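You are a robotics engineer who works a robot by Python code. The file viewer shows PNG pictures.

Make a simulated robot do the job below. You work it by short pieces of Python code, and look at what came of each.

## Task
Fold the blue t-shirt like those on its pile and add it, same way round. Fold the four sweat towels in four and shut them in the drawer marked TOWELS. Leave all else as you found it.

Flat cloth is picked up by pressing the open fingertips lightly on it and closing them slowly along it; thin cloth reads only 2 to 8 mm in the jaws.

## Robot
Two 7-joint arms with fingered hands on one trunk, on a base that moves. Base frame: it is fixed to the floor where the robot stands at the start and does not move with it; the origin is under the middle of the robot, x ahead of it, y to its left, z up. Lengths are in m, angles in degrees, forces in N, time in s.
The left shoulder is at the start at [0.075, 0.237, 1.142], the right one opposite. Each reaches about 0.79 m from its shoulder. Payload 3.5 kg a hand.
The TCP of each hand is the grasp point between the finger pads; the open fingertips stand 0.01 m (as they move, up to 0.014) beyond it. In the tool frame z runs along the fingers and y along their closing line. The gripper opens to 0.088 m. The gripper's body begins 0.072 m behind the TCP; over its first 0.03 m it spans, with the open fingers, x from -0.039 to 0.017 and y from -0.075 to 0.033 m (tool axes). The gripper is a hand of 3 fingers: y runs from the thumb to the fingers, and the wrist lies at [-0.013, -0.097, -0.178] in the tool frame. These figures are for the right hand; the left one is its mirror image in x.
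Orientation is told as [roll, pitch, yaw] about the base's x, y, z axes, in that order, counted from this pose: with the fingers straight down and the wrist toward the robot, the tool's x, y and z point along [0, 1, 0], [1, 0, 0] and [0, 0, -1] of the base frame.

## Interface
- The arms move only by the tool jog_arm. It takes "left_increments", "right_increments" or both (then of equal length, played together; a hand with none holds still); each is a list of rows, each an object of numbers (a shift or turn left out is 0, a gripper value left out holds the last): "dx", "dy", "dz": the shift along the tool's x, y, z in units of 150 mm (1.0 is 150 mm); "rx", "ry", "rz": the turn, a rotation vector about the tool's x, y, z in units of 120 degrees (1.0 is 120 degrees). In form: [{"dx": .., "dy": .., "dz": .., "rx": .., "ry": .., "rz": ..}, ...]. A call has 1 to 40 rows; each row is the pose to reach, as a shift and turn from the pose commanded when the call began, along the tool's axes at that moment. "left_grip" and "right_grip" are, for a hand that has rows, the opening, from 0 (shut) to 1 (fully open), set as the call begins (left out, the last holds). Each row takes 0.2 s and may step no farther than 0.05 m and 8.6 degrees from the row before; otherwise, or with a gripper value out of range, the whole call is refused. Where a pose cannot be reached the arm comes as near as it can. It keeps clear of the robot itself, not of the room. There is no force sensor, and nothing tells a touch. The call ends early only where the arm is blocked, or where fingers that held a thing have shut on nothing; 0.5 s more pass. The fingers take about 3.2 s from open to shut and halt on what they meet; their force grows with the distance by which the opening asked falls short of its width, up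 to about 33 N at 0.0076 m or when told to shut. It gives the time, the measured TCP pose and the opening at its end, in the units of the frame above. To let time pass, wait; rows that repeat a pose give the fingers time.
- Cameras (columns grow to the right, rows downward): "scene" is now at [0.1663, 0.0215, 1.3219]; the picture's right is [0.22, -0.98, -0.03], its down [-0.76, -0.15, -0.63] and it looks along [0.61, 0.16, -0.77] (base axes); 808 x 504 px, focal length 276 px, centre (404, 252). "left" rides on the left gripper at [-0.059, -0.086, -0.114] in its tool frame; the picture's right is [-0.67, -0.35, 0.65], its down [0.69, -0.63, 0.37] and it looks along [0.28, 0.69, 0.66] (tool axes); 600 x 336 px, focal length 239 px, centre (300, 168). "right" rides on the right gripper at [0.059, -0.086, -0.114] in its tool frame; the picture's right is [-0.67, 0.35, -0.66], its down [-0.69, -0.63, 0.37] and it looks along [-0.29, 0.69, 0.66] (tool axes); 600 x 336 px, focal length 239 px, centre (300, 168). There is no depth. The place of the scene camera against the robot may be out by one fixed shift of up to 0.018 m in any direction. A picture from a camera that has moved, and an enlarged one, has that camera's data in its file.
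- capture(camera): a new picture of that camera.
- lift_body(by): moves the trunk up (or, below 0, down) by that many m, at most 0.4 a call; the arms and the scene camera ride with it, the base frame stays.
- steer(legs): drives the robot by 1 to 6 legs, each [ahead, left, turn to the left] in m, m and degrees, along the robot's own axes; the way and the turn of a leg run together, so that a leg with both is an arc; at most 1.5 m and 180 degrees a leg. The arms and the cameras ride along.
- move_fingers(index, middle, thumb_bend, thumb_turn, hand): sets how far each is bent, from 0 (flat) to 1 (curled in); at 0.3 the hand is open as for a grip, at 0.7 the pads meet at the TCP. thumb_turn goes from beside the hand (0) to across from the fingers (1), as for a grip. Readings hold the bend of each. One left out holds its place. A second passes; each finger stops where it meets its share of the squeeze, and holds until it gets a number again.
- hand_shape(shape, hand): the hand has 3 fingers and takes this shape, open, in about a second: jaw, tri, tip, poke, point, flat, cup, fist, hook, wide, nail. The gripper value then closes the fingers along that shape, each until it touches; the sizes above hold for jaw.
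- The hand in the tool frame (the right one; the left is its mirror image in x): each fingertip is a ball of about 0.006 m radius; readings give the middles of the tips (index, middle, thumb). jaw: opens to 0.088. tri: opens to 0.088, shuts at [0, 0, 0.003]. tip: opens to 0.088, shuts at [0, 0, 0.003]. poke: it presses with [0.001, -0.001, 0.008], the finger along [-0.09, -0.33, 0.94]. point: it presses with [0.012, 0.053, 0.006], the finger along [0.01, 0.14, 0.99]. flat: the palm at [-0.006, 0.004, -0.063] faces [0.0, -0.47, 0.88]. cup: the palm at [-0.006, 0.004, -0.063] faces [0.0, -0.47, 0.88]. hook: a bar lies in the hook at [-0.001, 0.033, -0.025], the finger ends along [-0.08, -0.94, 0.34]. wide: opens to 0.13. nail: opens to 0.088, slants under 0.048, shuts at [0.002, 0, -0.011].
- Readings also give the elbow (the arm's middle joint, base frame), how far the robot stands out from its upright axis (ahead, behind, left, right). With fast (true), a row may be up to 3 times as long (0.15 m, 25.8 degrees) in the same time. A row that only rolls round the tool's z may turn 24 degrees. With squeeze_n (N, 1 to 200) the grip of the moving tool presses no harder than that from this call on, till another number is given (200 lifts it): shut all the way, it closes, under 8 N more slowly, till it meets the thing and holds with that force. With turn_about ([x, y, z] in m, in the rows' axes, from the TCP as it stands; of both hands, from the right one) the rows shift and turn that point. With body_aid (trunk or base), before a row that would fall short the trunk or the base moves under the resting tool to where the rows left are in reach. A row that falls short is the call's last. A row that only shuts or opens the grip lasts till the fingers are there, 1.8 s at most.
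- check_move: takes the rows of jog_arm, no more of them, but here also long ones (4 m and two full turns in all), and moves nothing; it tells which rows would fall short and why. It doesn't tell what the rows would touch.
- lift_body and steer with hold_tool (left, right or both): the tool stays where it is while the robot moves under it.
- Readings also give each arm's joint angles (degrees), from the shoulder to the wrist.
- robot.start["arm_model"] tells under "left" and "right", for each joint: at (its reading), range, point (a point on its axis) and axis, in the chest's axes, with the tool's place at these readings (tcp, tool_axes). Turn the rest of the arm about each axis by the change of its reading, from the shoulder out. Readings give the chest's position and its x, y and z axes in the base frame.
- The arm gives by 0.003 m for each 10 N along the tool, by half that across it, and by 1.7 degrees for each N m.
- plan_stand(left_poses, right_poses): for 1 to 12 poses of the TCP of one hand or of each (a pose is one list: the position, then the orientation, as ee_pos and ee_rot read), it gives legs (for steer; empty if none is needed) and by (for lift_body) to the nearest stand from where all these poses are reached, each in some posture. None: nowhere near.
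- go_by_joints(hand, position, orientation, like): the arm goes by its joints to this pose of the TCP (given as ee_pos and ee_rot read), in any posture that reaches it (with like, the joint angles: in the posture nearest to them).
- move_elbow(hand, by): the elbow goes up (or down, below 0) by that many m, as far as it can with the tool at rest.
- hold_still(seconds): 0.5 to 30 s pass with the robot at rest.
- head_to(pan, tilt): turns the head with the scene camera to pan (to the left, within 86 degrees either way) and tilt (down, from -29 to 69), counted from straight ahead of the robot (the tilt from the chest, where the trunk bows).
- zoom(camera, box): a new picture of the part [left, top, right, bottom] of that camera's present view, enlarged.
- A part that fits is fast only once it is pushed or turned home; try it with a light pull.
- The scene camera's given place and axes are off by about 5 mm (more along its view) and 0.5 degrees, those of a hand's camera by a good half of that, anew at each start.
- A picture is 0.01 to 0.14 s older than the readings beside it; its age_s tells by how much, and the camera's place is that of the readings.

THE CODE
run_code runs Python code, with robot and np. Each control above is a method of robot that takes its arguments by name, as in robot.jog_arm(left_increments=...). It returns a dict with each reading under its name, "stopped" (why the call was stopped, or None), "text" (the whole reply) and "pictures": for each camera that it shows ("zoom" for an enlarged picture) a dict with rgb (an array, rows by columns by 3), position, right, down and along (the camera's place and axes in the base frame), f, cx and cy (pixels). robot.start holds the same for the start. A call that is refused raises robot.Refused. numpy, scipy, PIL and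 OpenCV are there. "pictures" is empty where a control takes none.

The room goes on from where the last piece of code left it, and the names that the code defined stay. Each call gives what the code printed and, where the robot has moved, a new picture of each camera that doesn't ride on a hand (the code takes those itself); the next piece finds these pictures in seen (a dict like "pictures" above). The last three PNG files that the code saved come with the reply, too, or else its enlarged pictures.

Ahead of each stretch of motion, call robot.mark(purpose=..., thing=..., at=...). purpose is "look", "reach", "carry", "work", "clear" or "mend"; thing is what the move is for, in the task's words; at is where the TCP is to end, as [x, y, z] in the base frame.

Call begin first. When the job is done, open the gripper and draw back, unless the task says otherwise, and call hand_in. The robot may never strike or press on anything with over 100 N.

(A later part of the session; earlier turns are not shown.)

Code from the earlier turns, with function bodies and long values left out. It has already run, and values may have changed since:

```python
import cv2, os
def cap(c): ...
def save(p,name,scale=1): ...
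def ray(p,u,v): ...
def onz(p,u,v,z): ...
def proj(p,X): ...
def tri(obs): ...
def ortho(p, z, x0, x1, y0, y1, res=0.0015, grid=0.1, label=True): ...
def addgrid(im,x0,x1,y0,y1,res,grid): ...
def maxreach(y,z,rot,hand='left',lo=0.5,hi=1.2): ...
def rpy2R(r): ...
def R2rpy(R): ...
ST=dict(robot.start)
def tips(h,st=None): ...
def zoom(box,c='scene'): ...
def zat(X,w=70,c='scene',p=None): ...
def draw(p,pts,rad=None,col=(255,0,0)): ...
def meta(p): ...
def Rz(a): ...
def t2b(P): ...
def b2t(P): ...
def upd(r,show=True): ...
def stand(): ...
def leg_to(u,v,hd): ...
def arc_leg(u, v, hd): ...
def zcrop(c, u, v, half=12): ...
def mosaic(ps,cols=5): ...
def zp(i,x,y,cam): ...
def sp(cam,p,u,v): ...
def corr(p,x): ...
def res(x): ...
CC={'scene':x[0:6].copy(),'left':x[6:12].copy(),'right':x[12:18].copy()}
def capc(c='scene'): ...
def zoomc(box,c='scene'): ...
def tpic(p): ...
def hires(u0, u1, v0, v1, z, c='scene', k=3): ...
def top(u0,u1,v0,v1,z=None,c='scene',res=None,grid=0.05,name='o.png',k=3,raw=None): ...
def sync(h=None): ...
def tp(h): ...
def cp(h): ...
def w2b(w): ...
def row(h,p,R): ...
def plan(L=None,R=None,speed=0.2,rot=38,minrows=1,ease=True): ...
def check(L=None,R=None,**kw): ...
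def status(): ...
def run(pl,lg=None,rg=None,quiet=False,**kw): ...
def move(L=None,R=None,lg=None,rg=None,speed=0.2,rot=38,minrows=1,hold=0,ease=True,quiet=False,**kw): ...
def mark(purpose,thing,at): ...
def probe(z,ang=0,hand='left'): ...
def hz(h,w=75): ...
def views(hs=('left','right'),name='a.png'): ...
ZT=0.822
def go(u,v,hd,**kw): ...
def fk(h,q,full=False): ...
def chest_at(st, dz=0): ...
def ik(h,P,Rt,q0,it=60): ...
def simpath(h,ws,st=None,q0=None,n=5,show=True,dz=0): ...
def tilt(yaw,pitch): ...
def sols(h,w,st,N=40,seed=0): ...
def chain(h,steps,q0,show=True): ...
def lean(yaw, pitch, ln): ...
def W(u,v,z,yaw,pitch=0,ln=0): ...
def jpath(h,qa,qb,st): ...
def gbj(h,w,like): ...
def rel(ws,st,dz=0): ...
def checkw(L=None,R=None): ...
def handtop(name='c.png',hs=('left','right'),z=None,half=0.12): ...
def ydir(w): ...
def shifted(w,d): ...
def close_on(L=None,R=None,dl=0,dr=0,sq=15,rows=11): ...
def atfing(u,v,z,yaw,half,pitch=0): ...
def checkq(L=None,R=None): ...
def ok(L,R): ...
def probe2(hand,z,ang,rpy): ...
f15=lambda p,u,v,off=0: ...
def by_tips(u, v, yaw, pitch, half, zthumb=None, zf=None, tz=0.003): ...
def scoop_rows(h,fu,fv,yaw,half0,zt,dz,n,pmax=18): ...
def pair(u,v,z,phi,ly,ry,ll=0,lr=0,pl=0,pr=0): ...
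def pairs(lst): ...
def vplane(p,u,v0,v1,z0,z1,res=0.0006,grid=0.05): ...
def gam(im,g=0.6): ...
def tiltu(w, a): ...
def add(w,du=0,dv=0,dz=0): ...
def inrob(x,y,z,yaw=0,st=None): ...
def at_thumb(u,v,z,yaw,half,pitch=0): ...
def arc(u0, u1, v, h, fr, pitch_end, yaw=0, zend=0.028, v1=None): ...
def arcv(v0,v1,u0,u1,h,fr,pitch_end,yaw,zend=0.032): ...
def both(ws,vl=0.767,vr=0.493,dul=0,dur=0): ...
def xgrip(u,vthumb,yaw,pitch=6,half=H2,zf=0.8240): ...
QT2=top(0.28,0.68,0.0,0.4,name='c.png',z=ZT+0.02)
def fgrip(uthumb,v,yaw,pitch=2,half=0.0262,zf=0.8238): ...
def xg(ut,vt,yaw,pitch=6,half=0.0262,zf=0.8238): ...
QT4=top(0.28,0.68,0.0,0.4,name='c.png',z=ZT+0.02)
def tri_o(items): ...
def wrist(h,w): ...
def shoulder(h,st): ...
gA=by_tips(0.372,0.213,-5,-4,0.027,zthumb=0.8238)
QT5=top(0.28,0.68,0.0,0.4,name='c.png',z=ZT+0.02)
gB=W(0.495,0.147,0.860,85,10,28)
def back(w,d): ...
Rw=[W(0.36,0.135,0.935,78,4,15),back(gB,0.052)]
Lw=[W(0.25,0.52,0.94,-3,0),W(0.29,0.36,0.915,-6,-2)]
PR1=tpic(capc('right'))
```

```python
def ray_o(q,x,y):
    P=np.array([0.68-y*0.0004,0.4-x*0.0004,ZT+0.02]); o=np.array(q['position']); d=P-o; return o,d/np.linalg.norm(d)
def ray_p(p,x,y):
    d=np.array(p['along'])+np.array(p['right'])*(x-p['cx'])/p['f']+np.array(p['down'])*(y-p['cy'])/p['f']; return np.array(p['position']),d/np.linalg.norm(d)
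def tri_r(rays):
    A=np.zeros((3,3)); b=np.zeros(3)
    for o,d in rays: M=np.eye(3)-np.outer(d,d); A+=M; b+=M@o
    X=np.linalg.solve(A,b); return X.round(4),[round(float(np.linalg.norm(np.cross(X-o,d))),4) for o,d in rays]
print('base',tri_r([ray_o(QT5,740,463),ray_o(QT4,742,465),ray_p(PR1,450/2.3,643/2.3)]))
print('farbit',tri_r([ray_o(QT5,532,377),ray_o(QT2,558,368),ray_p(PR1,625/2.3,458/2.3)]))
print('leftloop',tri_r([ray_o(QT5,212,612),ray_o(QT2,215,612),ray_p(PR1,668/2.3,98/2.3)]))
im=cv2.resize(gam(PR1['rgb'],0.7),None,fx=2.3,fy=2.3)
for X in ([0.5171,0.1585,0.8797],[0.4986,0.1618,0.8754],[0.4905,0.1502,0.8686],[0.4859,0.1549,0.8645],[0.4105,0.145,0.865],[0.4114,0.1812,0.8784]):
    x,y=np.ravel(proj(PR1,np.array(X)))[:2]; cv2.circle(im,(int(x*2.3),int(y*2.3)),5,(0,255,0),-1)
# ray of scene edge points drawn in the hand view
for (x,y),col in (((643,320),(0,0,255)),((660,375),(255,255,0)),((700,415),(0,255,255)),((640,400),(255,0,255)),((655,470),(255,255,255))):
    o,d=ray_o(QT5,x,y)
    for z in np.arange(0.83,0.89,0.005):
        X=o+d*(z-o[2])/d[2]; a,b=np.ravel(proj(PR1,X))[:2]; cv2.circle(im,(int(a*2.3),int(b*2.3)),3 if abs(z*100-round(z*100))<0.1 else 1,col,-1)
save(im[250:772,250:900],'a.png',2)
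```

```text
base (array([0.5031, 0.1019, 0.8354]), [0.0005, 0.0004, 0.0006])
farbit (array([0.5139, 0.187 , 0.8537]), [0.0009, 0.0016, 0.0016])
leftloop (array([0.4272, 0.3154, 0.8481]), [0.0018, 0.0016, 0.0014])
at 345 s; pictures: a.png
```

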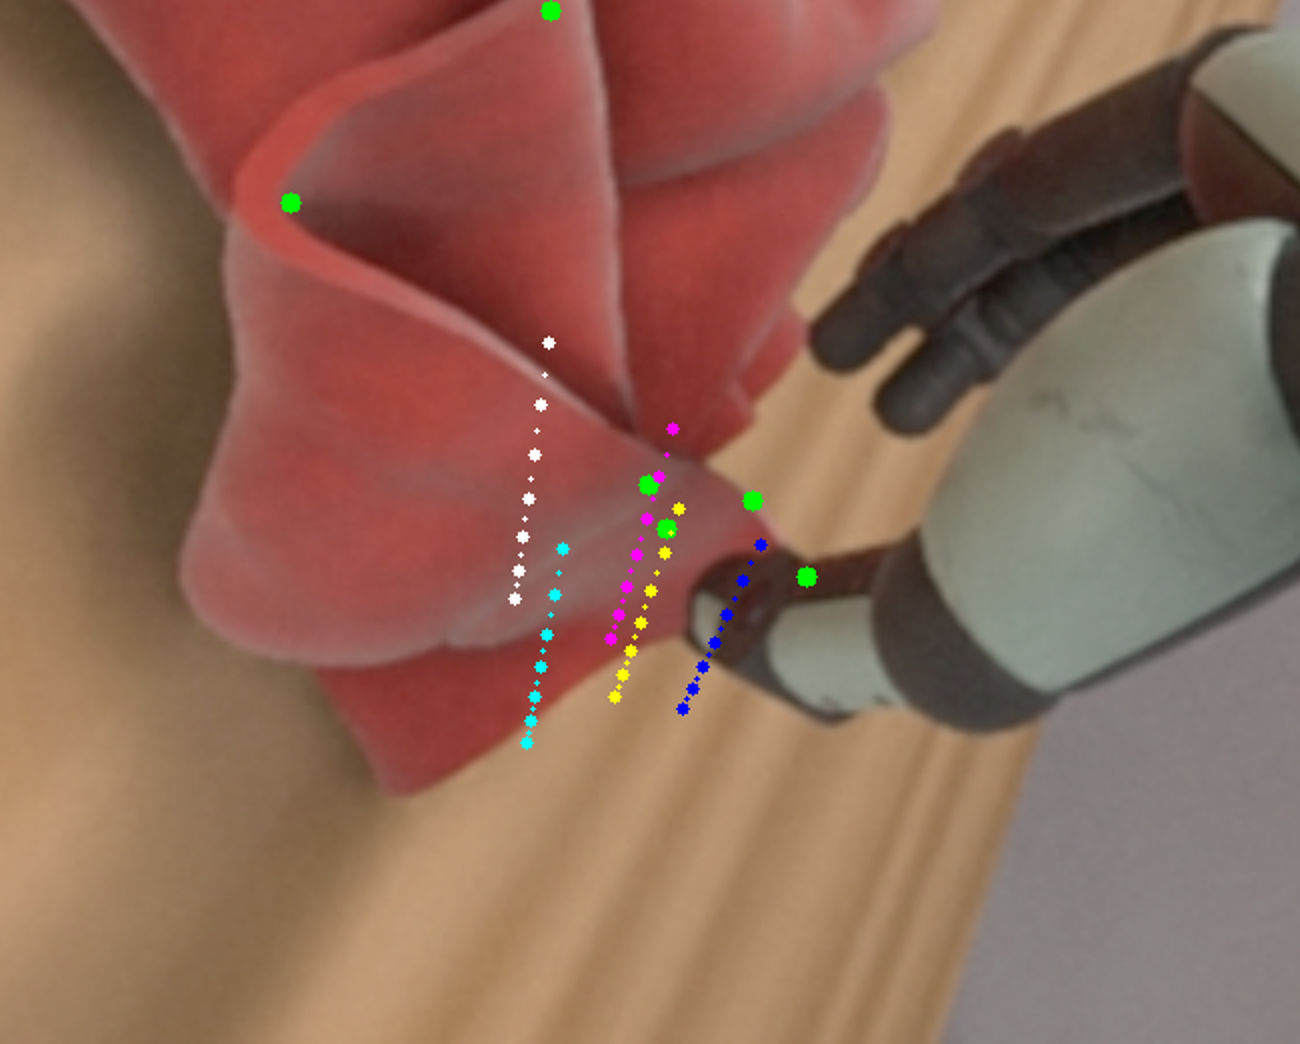

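```python
gB=W(0.501,0.148,0.863,88,17,22); print(np.round(gB,3), rpy2R(gB[3:]).round(2))
gA=by_tips(0.372,0.215,-6,-3,0.0262,zthumb=0.8238)
Rw=[back(gB,0.03),gB]
Lw=[W(0.315,0.27,0.89,-6,-3),add(gA,du=-0.004,dz=0.035)]
if check(Lw,Rw,speed=0.1):
    move(Lw,Rw,speed=0.1)
print(b2t(tips('right')).round(4))
PR2=tpic(capc('right')); PL2=tpic(capc('left'))
save(np.vstack([cv2.resize(gam(hz('right',100)['rgb'],0.7),(1000,560)),cv2.resize(gam(PL2['rgb'],0.7),(1000,560))]),'b.png')
save(gam(zat(t2b([0.46,0.17,ZT+0.04]),50)['rgb'],0.7),'a.png',1.6)
```

```text
[  0.501   0.148   0.863 -22.803  14.986  81.639] [[-0.93  0.14  0.35]
 [ 0.03  0.96 -0.29]
 [-0.37 -0.26 -0.89]]
10 rows: every row is in reach
left at [ 0.3418  0.2189  0.8623  0.1    -2.9    -6.    ] err mm [ 0.   1.2 -0.9] w 0.0428 elbow [0.005 0.417 1.038] [78.8, 2.1, -54.9, 53.9, 52.2, -72.6, 62.7]
right at [  0.5017   0.1485   0.8629 -22.7     15.      81.7   ] err mm [ 0.7  0.5 -0.1] w 0.0316 elbow [0.156 0.052 1.103] [86.9, 23.5, -63.3, 6.1, 113.9, -64.4, -63.6]
t 348.0 stand [-0.2757  0.1674 17.8   ] chest [-0.2573  0.1729  1.1395] [-0.217, 0.237]
[[0.5006 0.1689 0.8522]
 [0.5145 0.1677 0.8577]
 [0.4997 0.1265 0.8667]]
at 348 s; pictures: scene, b.png, a.png
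```

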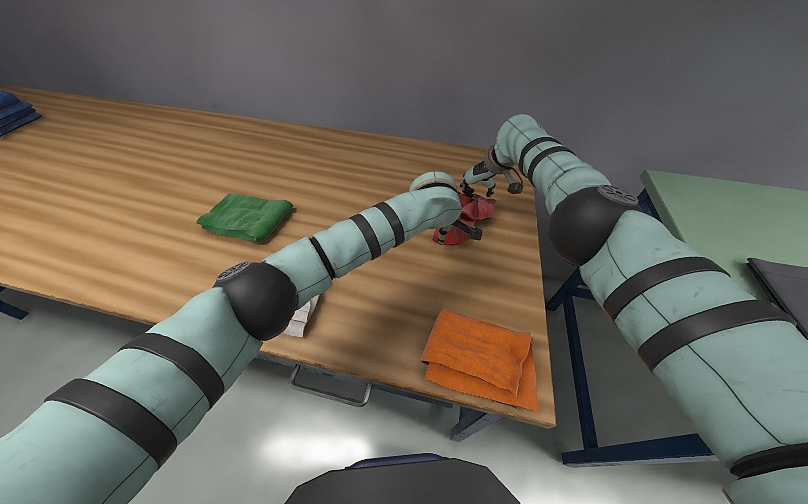

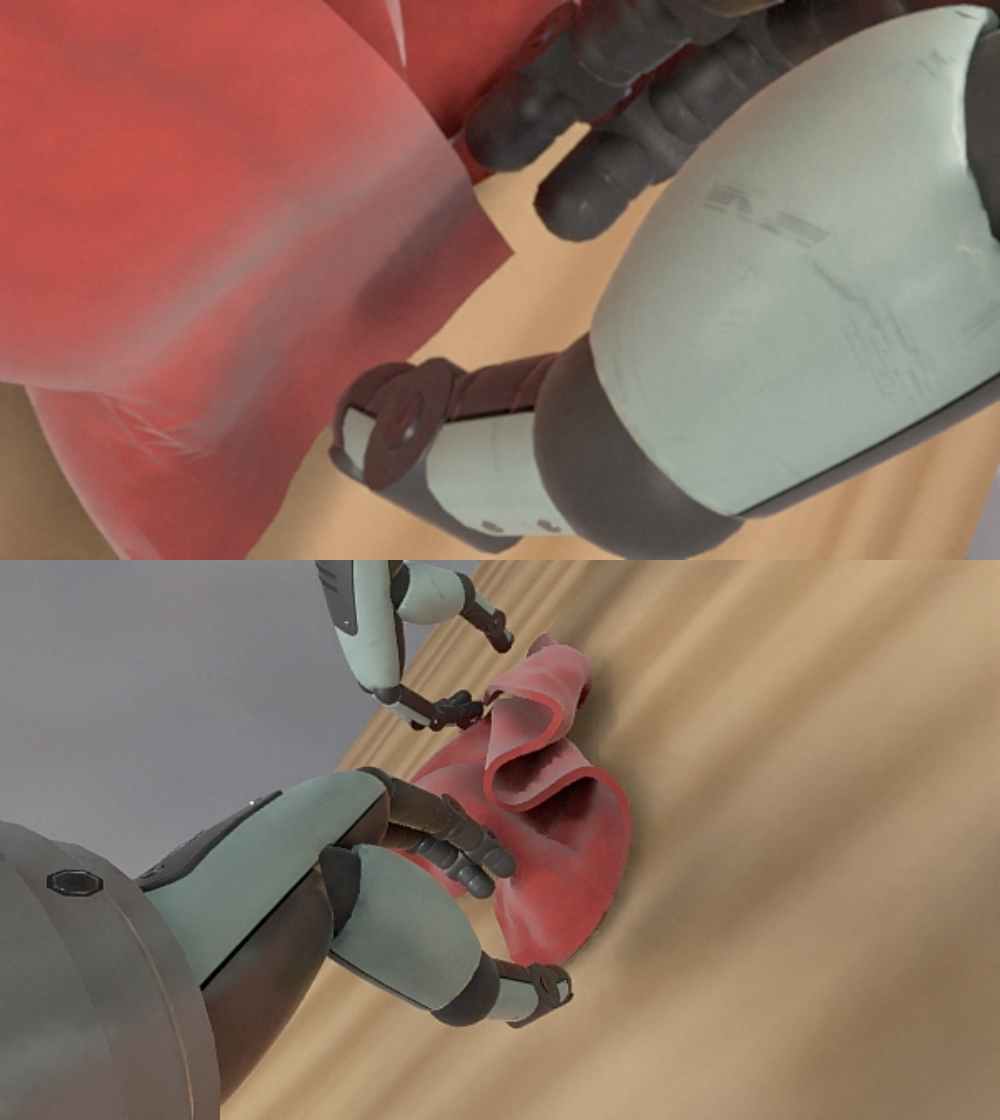

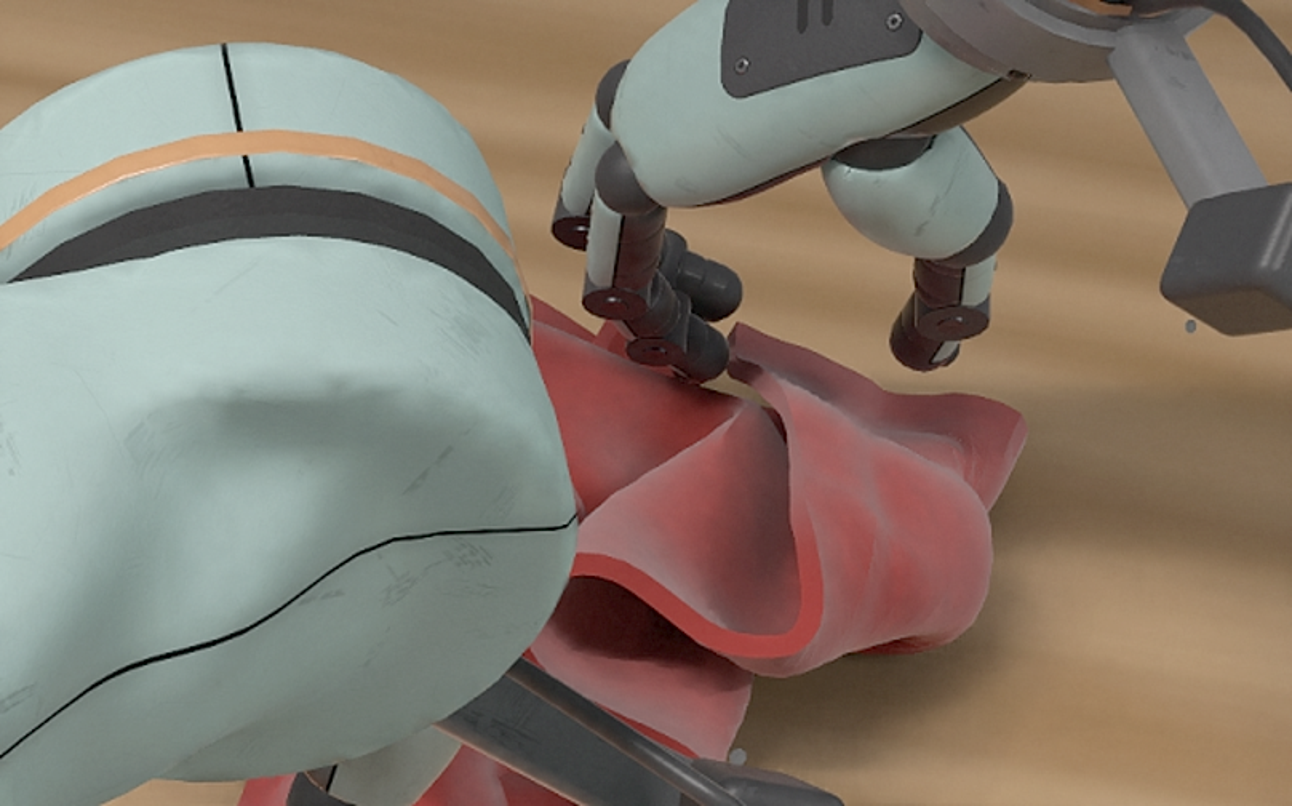

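```python
ZR=tpic(zoomc([190,150,340,250],'right')) if False else None
```

```text
at 348 s; pictures: none, as the robot has not moved
```

```python
def zc(X,w,c): 
    q=zat(t2b(X),w,c); return tpic(corr(q,CC[c]) if c in CC else q)
X0=[0.5,0.15,0.855]
ZS=zc(X0,34,'scene'); ZR=zc(X0,75,'right'); ZL=zc(X0,60,'left')
for n,q in (('a',ZS),('b',ZR),('c',ZL)):
    im=gam(q['rgb'],0.7).copy(); print(im.shape)
    for X in b2t(tips('right')):
        x,y=proj(q,X); cv2.circle(im,(int(x),int(y)),3,(0,255,0),-1)
    save(cv2.resize(im,None,fx=2,fy=2),n+'.png')
```

```text
(504, 808, 3)
(336, 600, 3)
(336, 600, 3)
at 348 s; pictures: a.png, b.png, c.png
```

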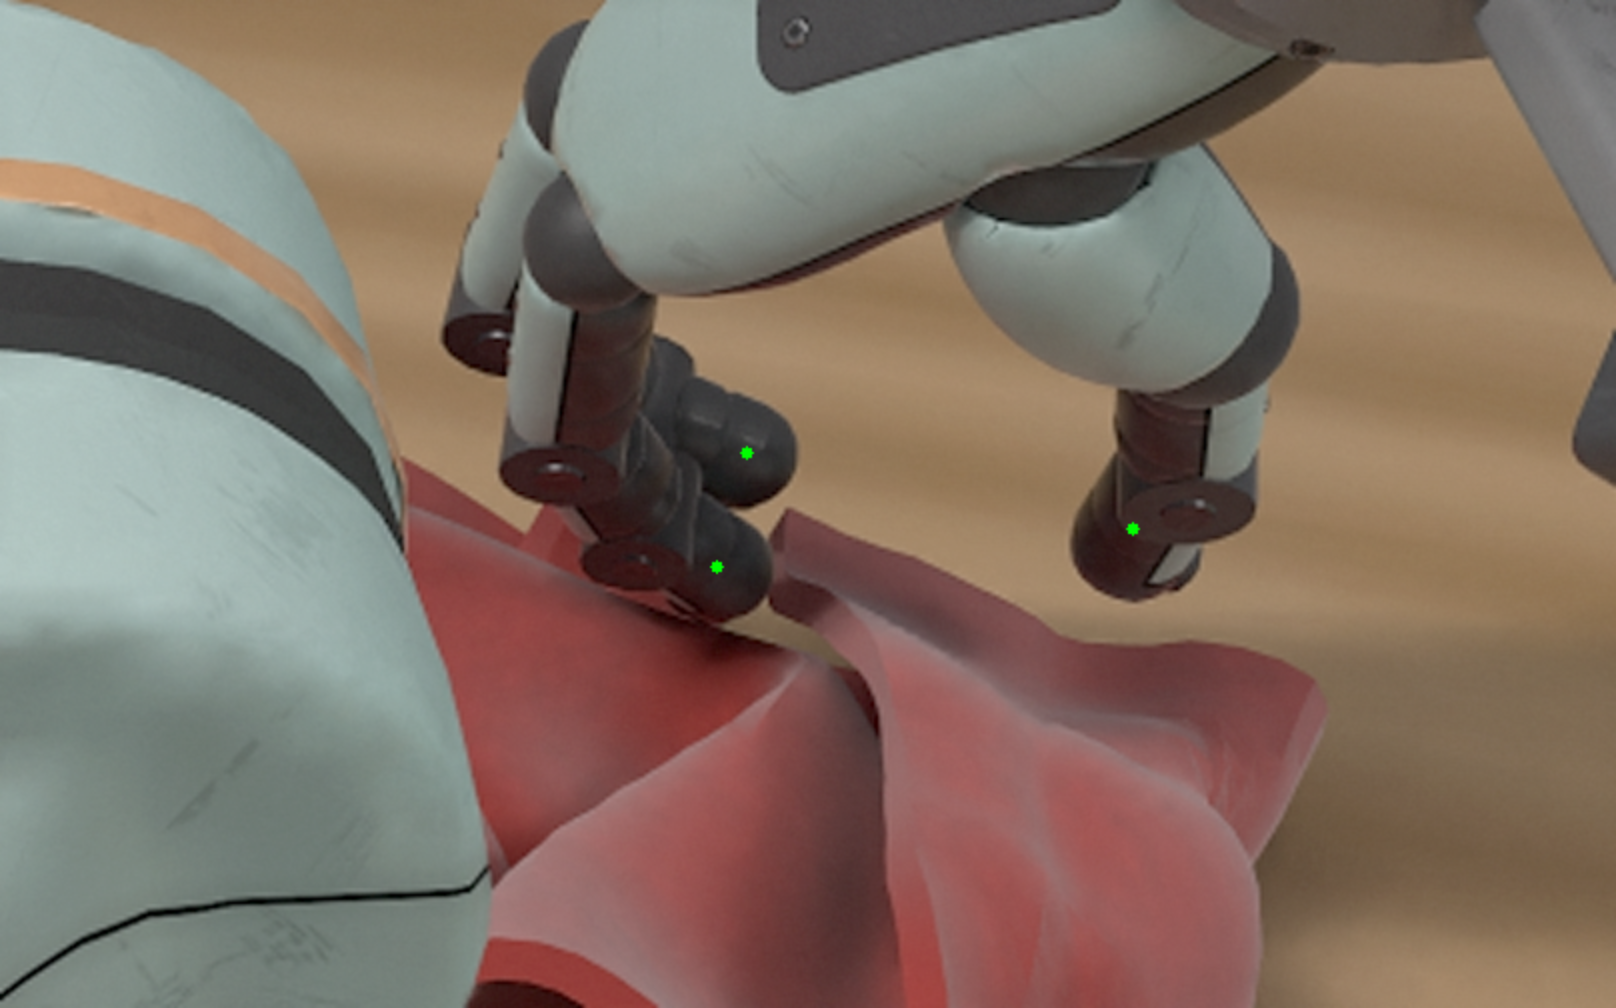

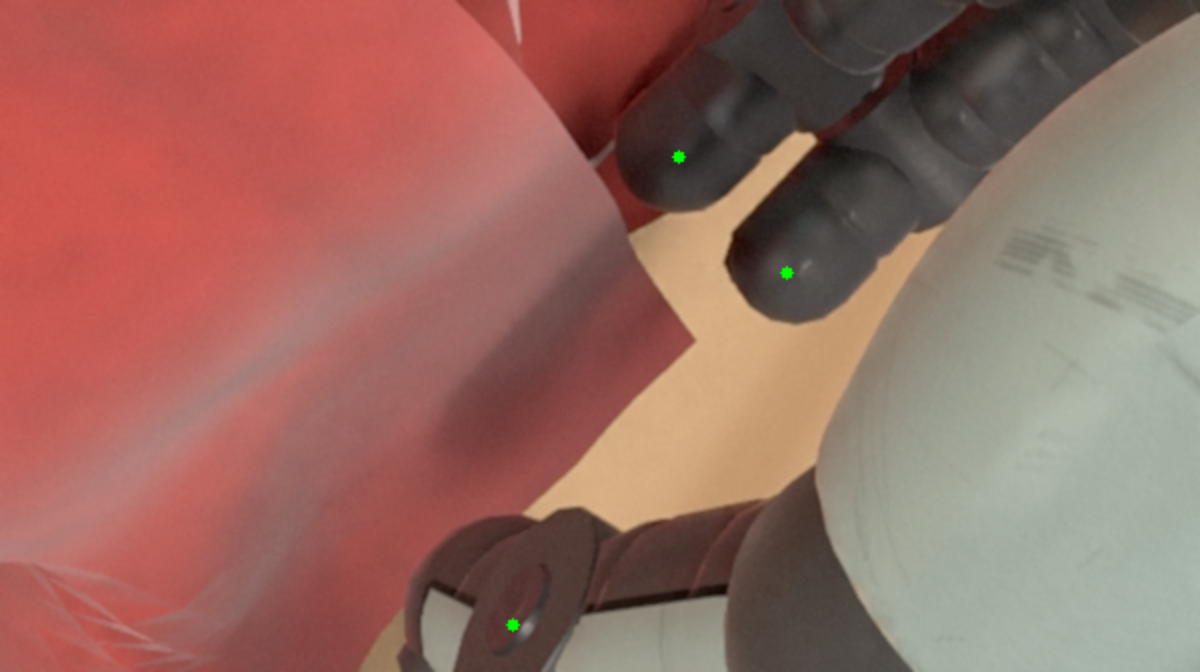

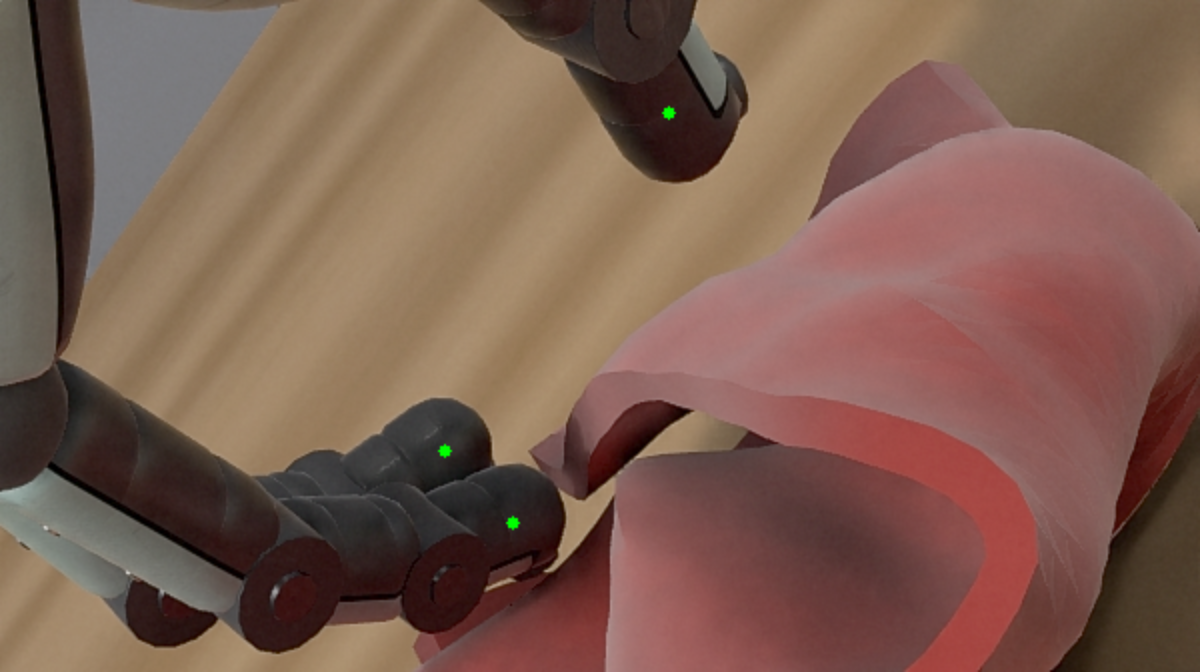

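```python
def T3(s,r,l): return tri_r([ray_p(q,a[0]/2,a[1]/2) for q,a in ((ZS,s),(ZR,r),(ZL,l)) if a is not None])
print('tip',T3((787,510),(695,341),(531,453)))
print('bend',T3((772,590),(631,238),(583,490)))
print('peak',T3((872,640),None,(605,374)),T3((872,640),(560,125),None))
print('base',T3((1315,685),None,(930,62)))
print('apex',T3((805,655),None,(617,485)))
print('short',T3((1060,635),(530,512),None))
print(b2t(tips('right')).round(4))
```

```text
tip (array([0.5199, 0.1614, 0.8468]), [0.0001, 0.0003, 0.0002])
bend (array([0.5052, 0.1619, 0.8467]), [0.0001, 0.0013, 0.0013])
peak (array([0.4742, 0.1525, 0.8666]), [0.0005, 0.0005]) (array([0.4751, 0.1533, 0.8668]), [0.0009, 0.0009])
base (array([0.5106, 0.1004, 0.8412]), [0.0001, 0.0001])
apex (array([0.4901, 0.1583, 0.8503]), [0.0003, 0.0003])
short (array([0.4971, 0.133 , 0.8585]), [0.0045, 0.0045])
[[0.5006 0.1689 0.8522]
 [0.5145 0.1677 0.8577]
 [0.4997 0.1265 0.8667]]
at 348 s; pictures: none, as the robot has not moved
```

```python
print(np.linalg.norm(wrist('right',gB)-shoulder('right',stand())))
gB2=W(0.5055,0.1525,0.8465,88,19,28); print(np.linalg.norm(wrist('right',gB2)-shoulder('right',stand())))
Rw=[W(0.505,0.153,0.858,88,18,26),gB2]
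if check(None,Rw,speed=0.04):
    move(None,Rw,speed=0.04)
print(b2t(tips('right')).round(4))
def look3(X0=[0.5,0.15,0.85]):
    global ZS,ZR,ZL
    ZS=zc(X0,34,'scene'); ZR=zc(X0,75,'right'); ZL=zc(X0,60,'left')
    for n,q in (('a',ZS),('b',ZR),('c',ZL)):
        save(cv2.resize(gam(q['rgb'],0.7),None,fx=2,fy=2),n+'.png')
look3()
```

```text
0.5935648469493078
0.5858844242553671
4 rows: every row is in reach
left at [ 0.3423  0.2183  0.8627  0.1    -2.9    -6.    ] err mm [ 0.6  0.5 -0.5] w 0.0428 elbow [0.006 0.416 1.038] [79.0, 2.0, -54.9, 53.7, 52.3, -72.6, 62.6]
right at [  0.5071   0.153    0.8467 -28.7     15.6     79.4   ] err mm [1.6 0.5 0.2] w 0.0316 elbow [0.163 0.001 1.089] [82.4, 32.3, -72.1, 28.7, 105.1, -53.2, -50.1]
t 349.4 stand [-0.2755  0.1675 17.8   ] chest [-0.2573  0.1728  1.1388] [-0.217, 0.237]
[[0.5076 0.172  0.8361]
 [0.5205 0.172  0.8423]
 [0.5044 0.1312 0.8509]]
at 349 s; pictures: scene, a.png, b.png, c.png
```

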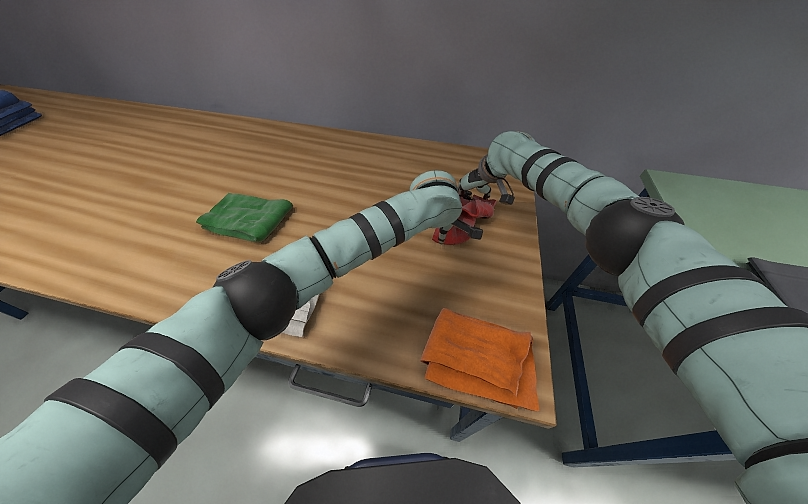

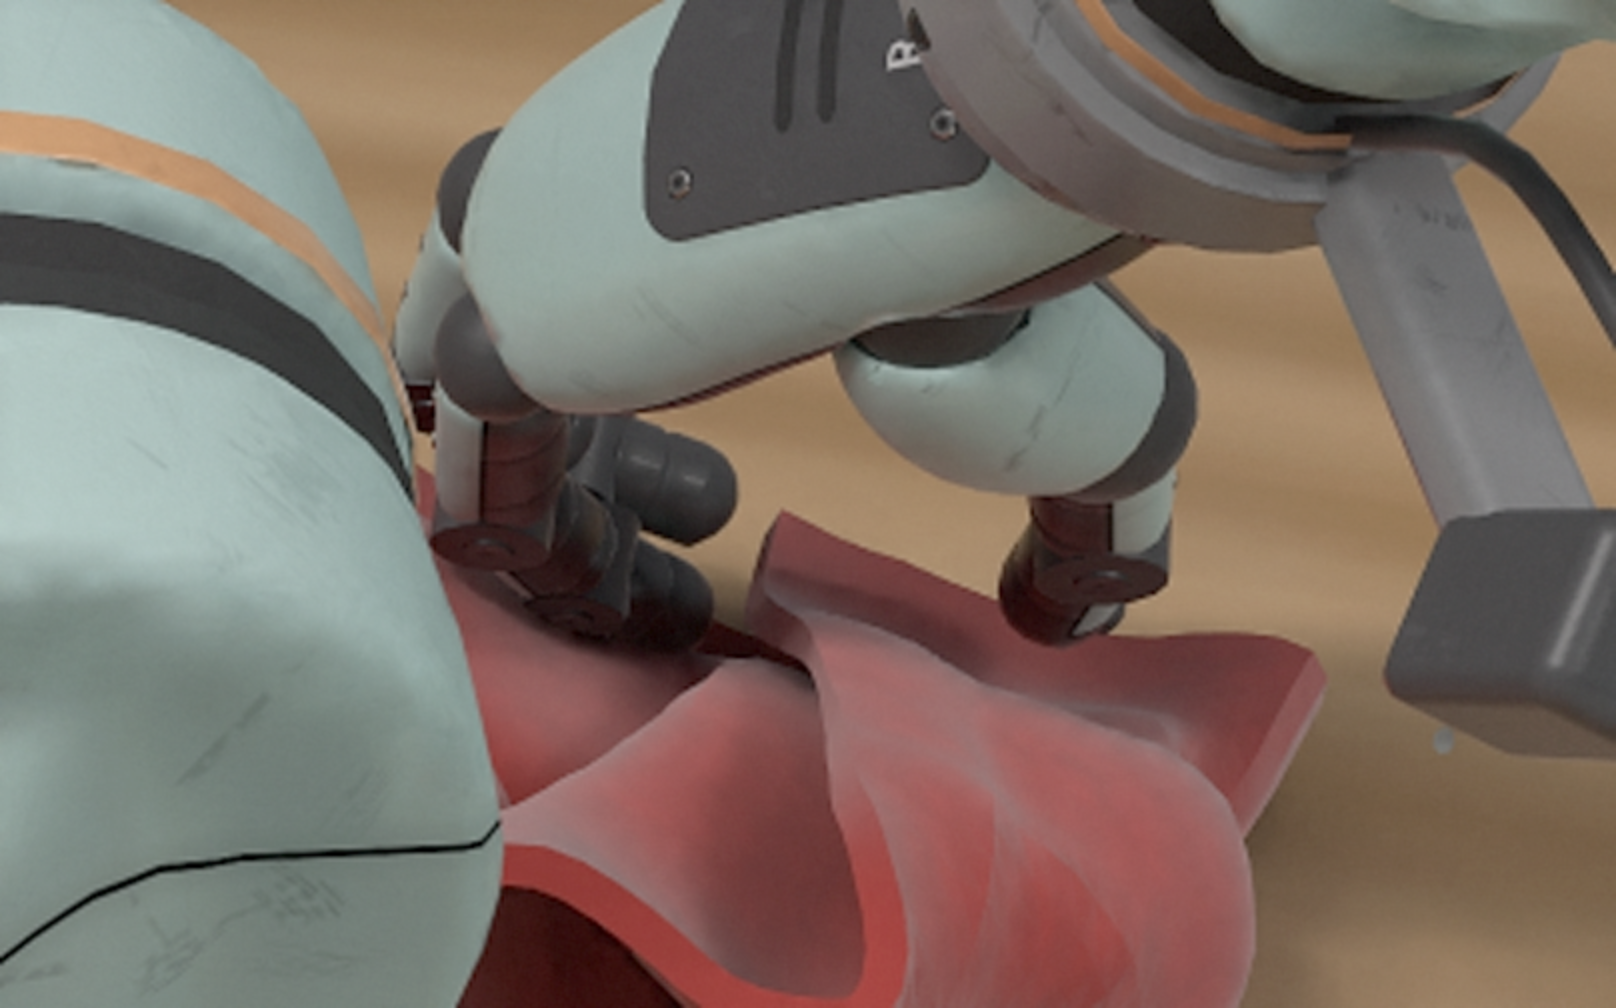

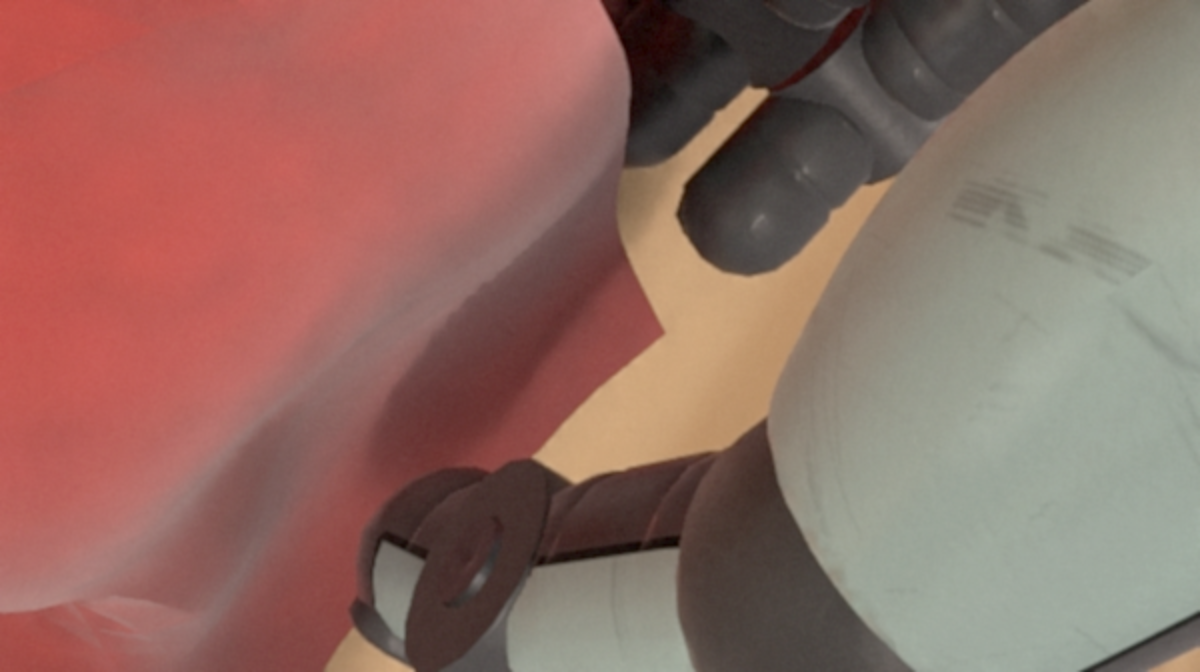

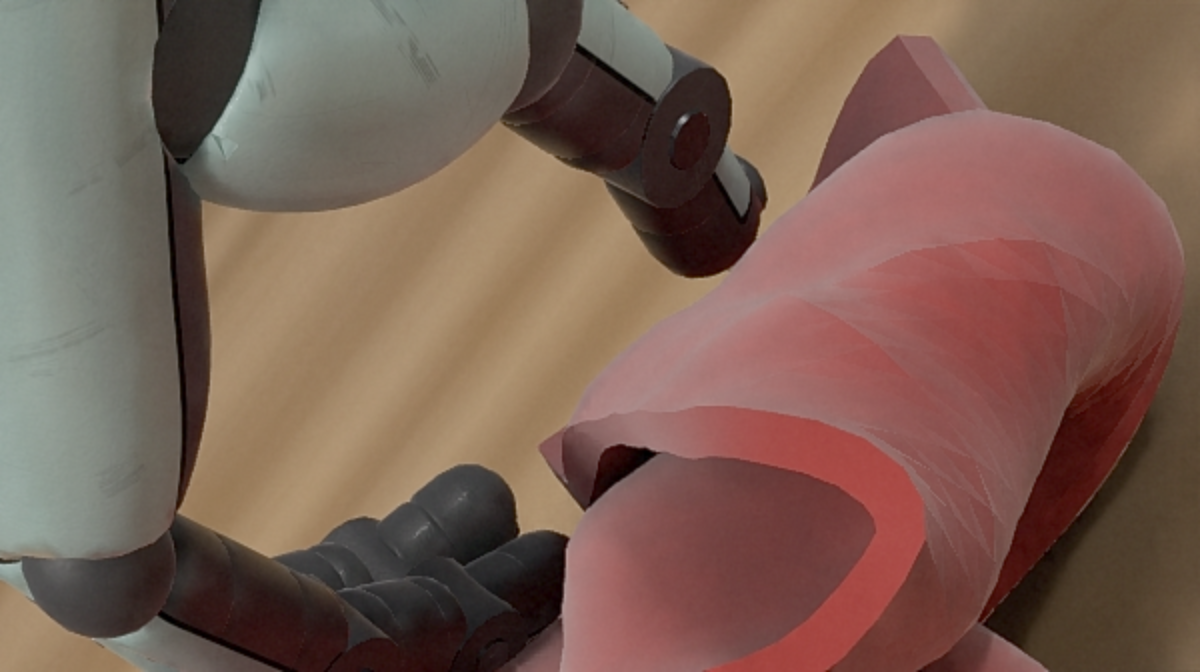

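```python
print('tip',T3((783,512),(665,332),(539,447)))
print('bend',T3((750,625),(620,245),(585,505)))
print('peak',T3((820,640),(630,75),(575,425)))
print('base',T3((1313,655),None,(900,37)))
print('short',T3((1000,600),(590,398),None))
print(b2t(tips('right')).round(4))
```

```text
tip (array([0.5219, 0.1607, 0.8402]), [0.0001, 0.0002, 0.0002])
bend (array([0.5097, 0.1625, 0.8369]), [0.0029, 0.003, 0.0001])
peak (array([0.4741, 0.1579, 0.8621]), [0.0008, 0.0012, 0.0004])
base (array([0.5106, 0.1007, 0.8409]), [0.0002, 0.0002])
short (array([0.48  , 0.1397, 0.868 ]), [0.0019, 0.0019])
[[0.5076 0.172  0.8361]
 [0.5205 0.172  0.8423]
 [0.5044 0.1312 0.8509]]
at 349 s; pictures: none, as the robot has not moved
```

```python
def pose_yz(p,y,z):
    y=np.array(y,float); y/=np.linalg.norm(y); z=np.array(z,float); z-=y*(y@z); z/=np.linalg.norm(z)
    R=np.c_[np.cross(y,z),y,z]; return list(p)+list(R2rpy(R))
def tipsat(h,w): return np.array(w[:3])+np.array(ST[h+'_fingertips'])@rpy2R(w[3:6]).T
gB3=pose_yz([0.5075,0.1545,0.8455],[0.40,0.84,-0.37],[0.16,-0.47,-0.87])
print(np.round(gB3,3),tipsat('right',gB3).round(4))
st=(-0.245,0.17,18)
print(np.linalg.norm(wrist('right',gB3)-shoulder('right',st)))
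simpath('right',[gB3],st)
```

```text
[  0.507   0.154   0.846 -20.24   21.687  64.537] [[0.5118 0.1721 0.8334]
 [0.5249 0.1683 0.8375]
 [0.4992 0.1346 0.8518]]
0.5904019070291132
r [  0.507   0.154   0.846 -20.24   21.687  64.537] [ 86.  26. -77.  19. 106. -66. -27.] err 0.000 elbow [0.19 0.04 1.09]
at 349 s; pictures: none, as the robot has not moved
```

```python
st=(-0.252,0.21,20)
print(np.linalg.norm(wrist('right',gB3)-shoulder('right',st)),np.linalg.norm(wrist('left',gA)-shoulder('left',st)))
r=go(*st,hold_tool='both'); print(r['stopped'],r['text'][:300])
if check(None,[gB3],speed=0.04):
    move(None,[gB3],speed=0.04,rot=20)
print(b2t(tips('right')).round(4))
look3()
```

```text
0.5779658473396954 0.5665443330064284
left at [ 0.3412  0.2171  0.8632  0.3    -2.8    -6.1   ] err mm [0. 0. 0.] w 0.0428 elbow [0.019 0.432 1.038] [80.0, -5.0, -55.9, 52.7, 50.0, -75.4, 67.1]
right at [  0.5051   0.1504   0.8478 -29.2     15.5     79.    ] err mm [0. 0. 0.] w 0.0316 elbow [ 0.192 -0.047  1.103] [77.2, 52.4, -75.7, 58.8, 96.6, -49.6, -33.8]
t 351.1 stand [-0.2538  0.2105 20.3   ] chest [-0.2345  0.2145  1.1388] [-0.216, 0.238]
None time_s: 351.1
left_ee_pos: [1.0747, -0.2509, 0.8632]
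left_ee_rot: [0.3, -2.8, 0.1]
left_grip_width: 0.0428
left_shape: jaw
left_bend: [0.51, 0.51, 0.5, 1.0]
left_fingertips: [[-0.0054, 0.0265, 0.0031], [0.0091, 0.0268, 0.0023], [0.0, -0.0275, 0.0016]]
left_joint angles: [80.0, -5.0, -55.9, 52.7, 50.
4 rows: every row is in reach
left at [ 0.3418  0.218   0.8626  0.2    -2.7    -6.1   ] err mm [ 0.6  0.9 -0.6] w 0.0428 elbow [0.019 0.432 1.037] [80.0, -5.0, -55.9, 52.7, 50.0, -75.3, 67.1]
right at [  0.5077   0.1555   0.8454 -20.2     21.9     64.8   ] err mm [ 0.2  1.  -0.1] w 0.0316 elbow [0.199 0.021 1.102] [82.6, 40.4, -77.2, 37.9, 103.7, -65.2, -20.6]
t 353.5 stand [-0.2538  0.2105 20.2   ] chest [-0.2338  0.2155  1.1388] [-0.216, 0.238]
[[0.5122 0.1747 0.8323]
 [0.5251 0.1693 0.8374]
 [0.4995 0.1351 0.8504]]
at 354 s; pictures: scene, a.png, b.png, c.png
```

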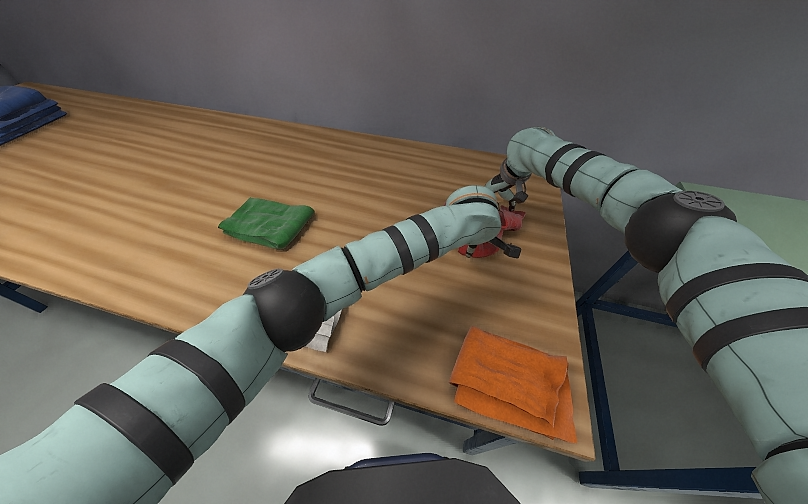

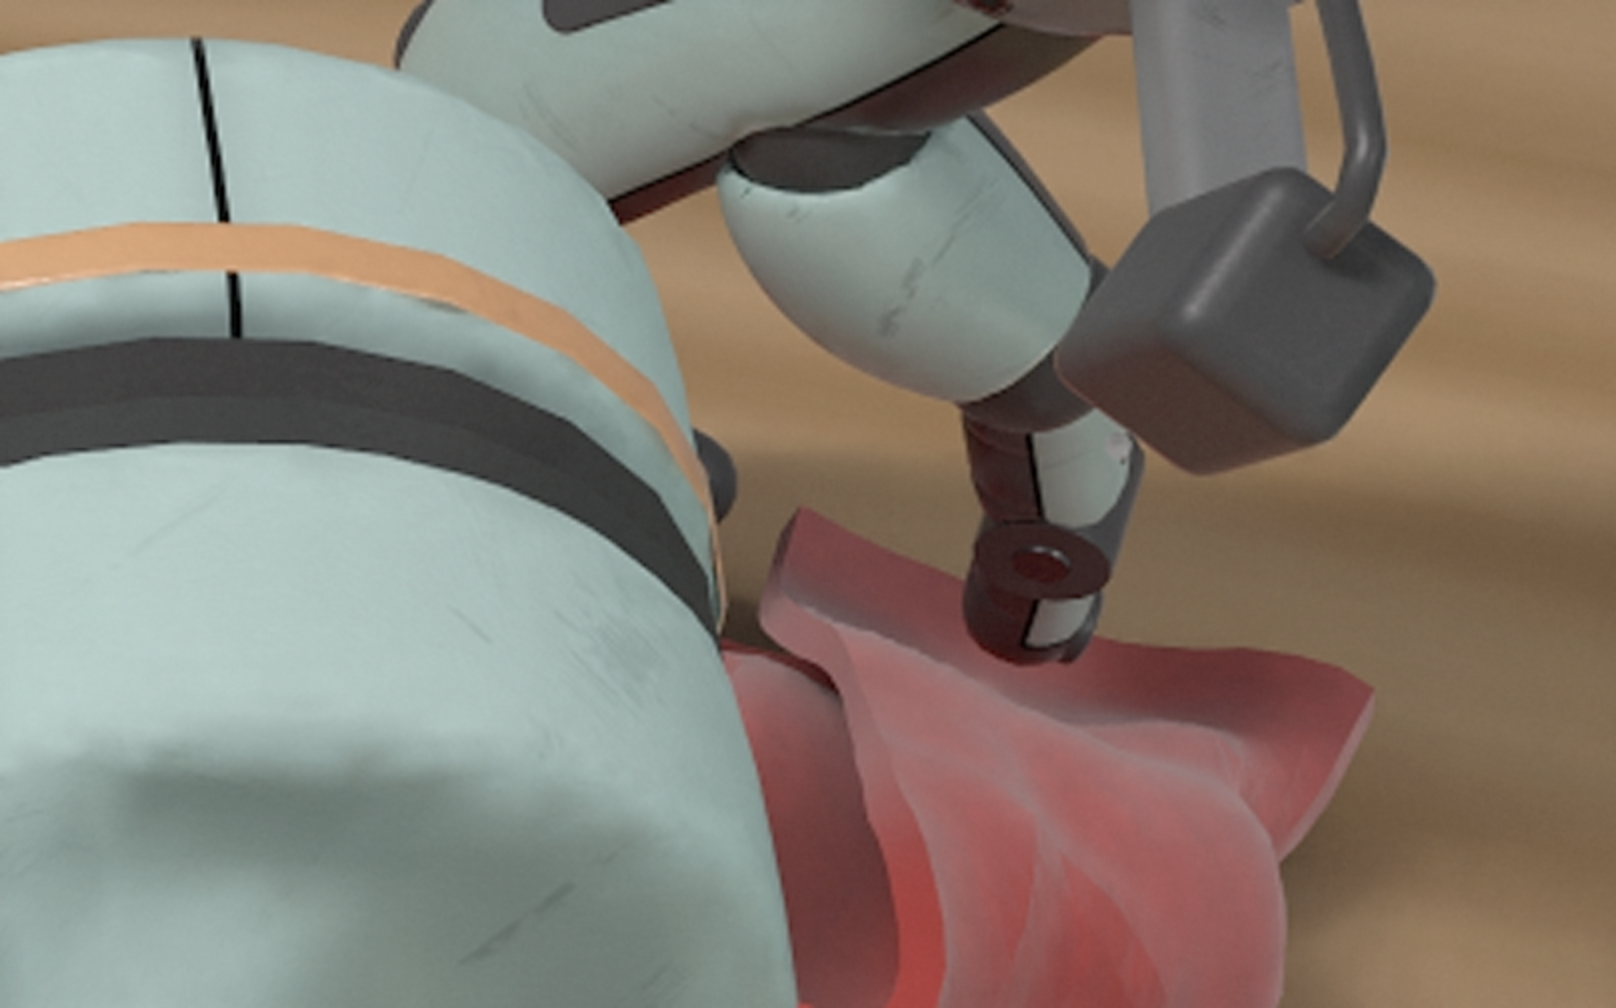

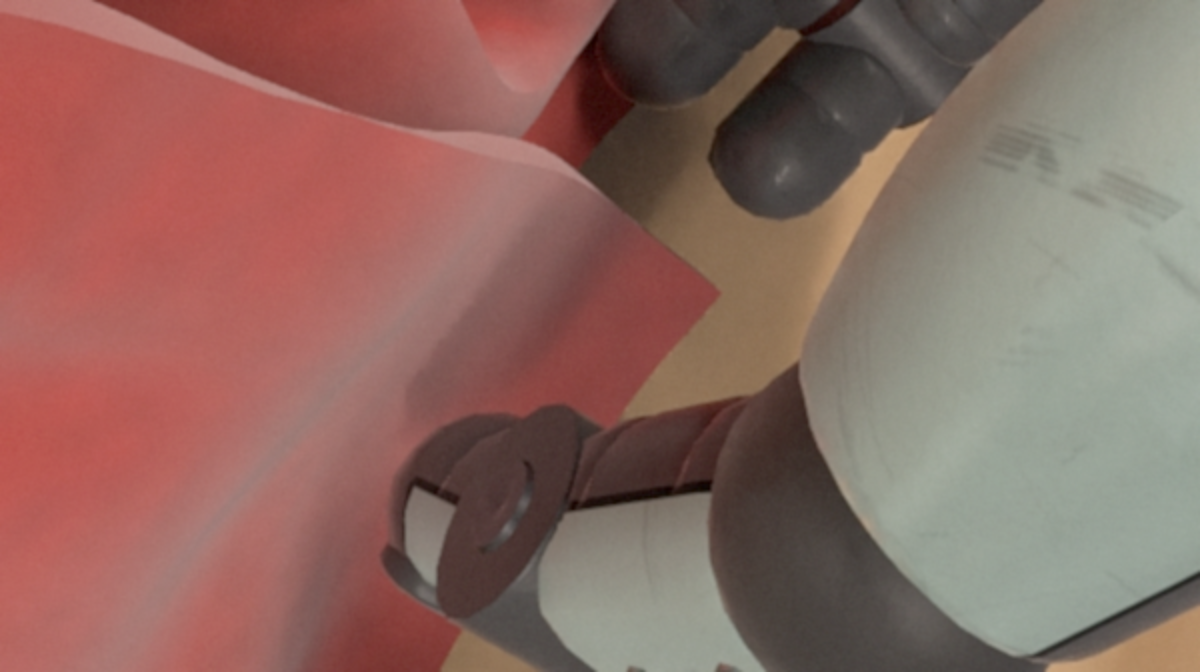

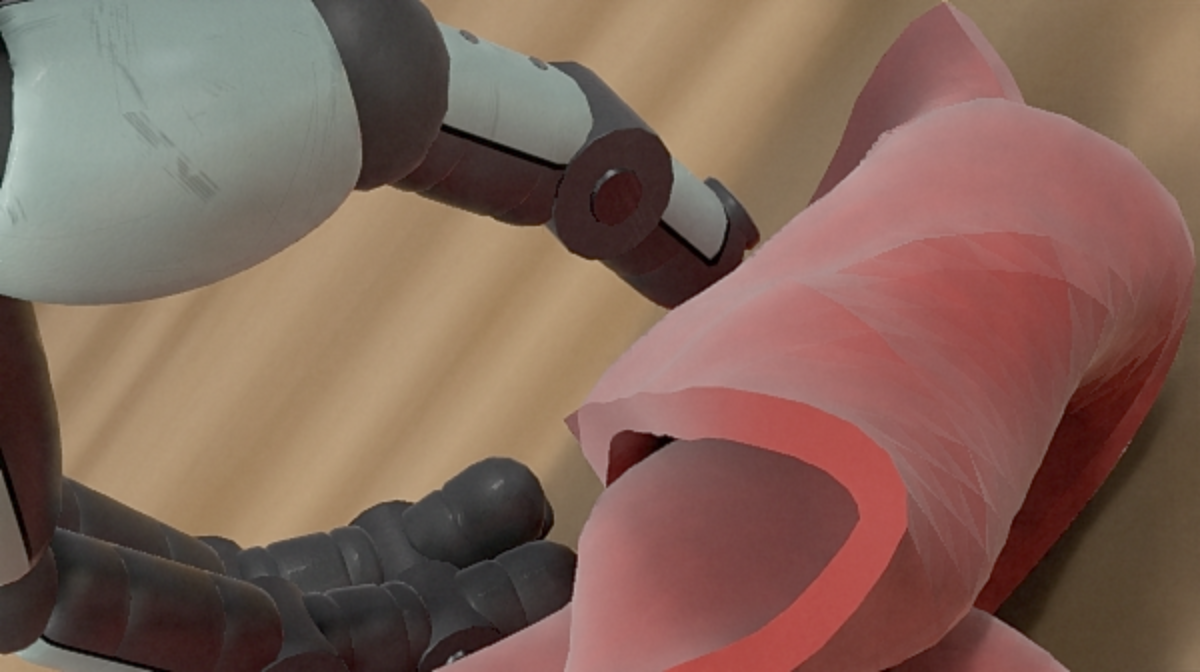

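```python
print('tip',T3((800,508),(720,293),(565,420)))
print('bend',T3((760,620),None,(607,487)))
print('base',T3((1373,690),None,(946,2)))
print('lower edge on table',[ (lambda o,d:(o+d*(0.826-o[2])/d[2]).round(4))(*ray_p(ZR,x/2,y/2)) for x,y in ((635,105),(583,165))])
print(b2t(tips('right')).round(4))
```

```text
tip (array([0.5238, 0.1568, 0.8383]), [0.0004, 0.0008, 0.0006])
bend (array([0.5019, 0.1599, 0.8396]), [0.0004, 0.0004])
base (array([0.509 , 0.0952, 0.8394]), [0.0001, 0.0001])
lower edge on table [array([0.5169, 0.1697, 0.826 ]), array([0.5142, 0.1627, 0.826 ])]
[[0.5122 0.1747 0.8323]
 [0.5251 0.1693 0.8374]
 [0.4995 0.1351 0.8504]]
at 354 s; pictures: none, as the robot has not moved
```

```python
yv=np.array([0.40,0.84,-0.37]); yv/=np.linalg.norm(yv)
rows=[]; n=8
for i in range(1,n+1):
    a=i/n; half=0.0215+(0.007-0.0215)*min(1,max(0,(i-0.7)/5.5))
    zz=np.array([0.16,-0.47,-0.87])*(1-min(1,3*a))+np.array([-0.04,-0.39,-0.92])*min(1,3*a)
    w=pose_yz([0,0,0],yv,zz); R=rpy2R(w[3:6])
    F=np.array([0.5185,0.172,0.8342])+(np.array([0.506,0.144,0.837])-np.array([0.5185,0.172,0.8342]))*np.array([a,a,a**3])
    w[:3]=F-R@[-0.002,half,0.003]; rows.append(w)
print(np.round(rows,4)); print(np.linalg.norm(wrist('right',rows[3])-shoulder('right',stand())))
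print(checkq(None,rows))
```

```text
[[  0.5066   0.1531   0.844  -15.4956  21.6871  64.5367]
 [  0.5063   0.1518   0.8433 -10.7236  21.6871  64.5367]
 [  0.5059   0.1505   0.8426  -7.5594  21.6871  64.5367]
 [  0.5054   0.1492   0.8418  -7.5594  21.6871  64.5367]
 [  0.5049   0.1479   0.8412  -7.5594  21.6871  64.5367]
 [  0.5044   0.1466   0.8407  -7.5594  21.6871  64.5367]
 [  0.5031   0.1436   0.8412  -7.5594  21.6871  64.5367]
 [  0.5015   0.1401   0.8421  -7.5594  21.6871  64.5367]]
0.6068189482423648
right hand would fall short: row 3, 4, 5, 6, 7, 8 (row 3: the arm is stretched; short by 0.002 m and 5.0 degrees; the last po
at 354 s; pictures: scene
```

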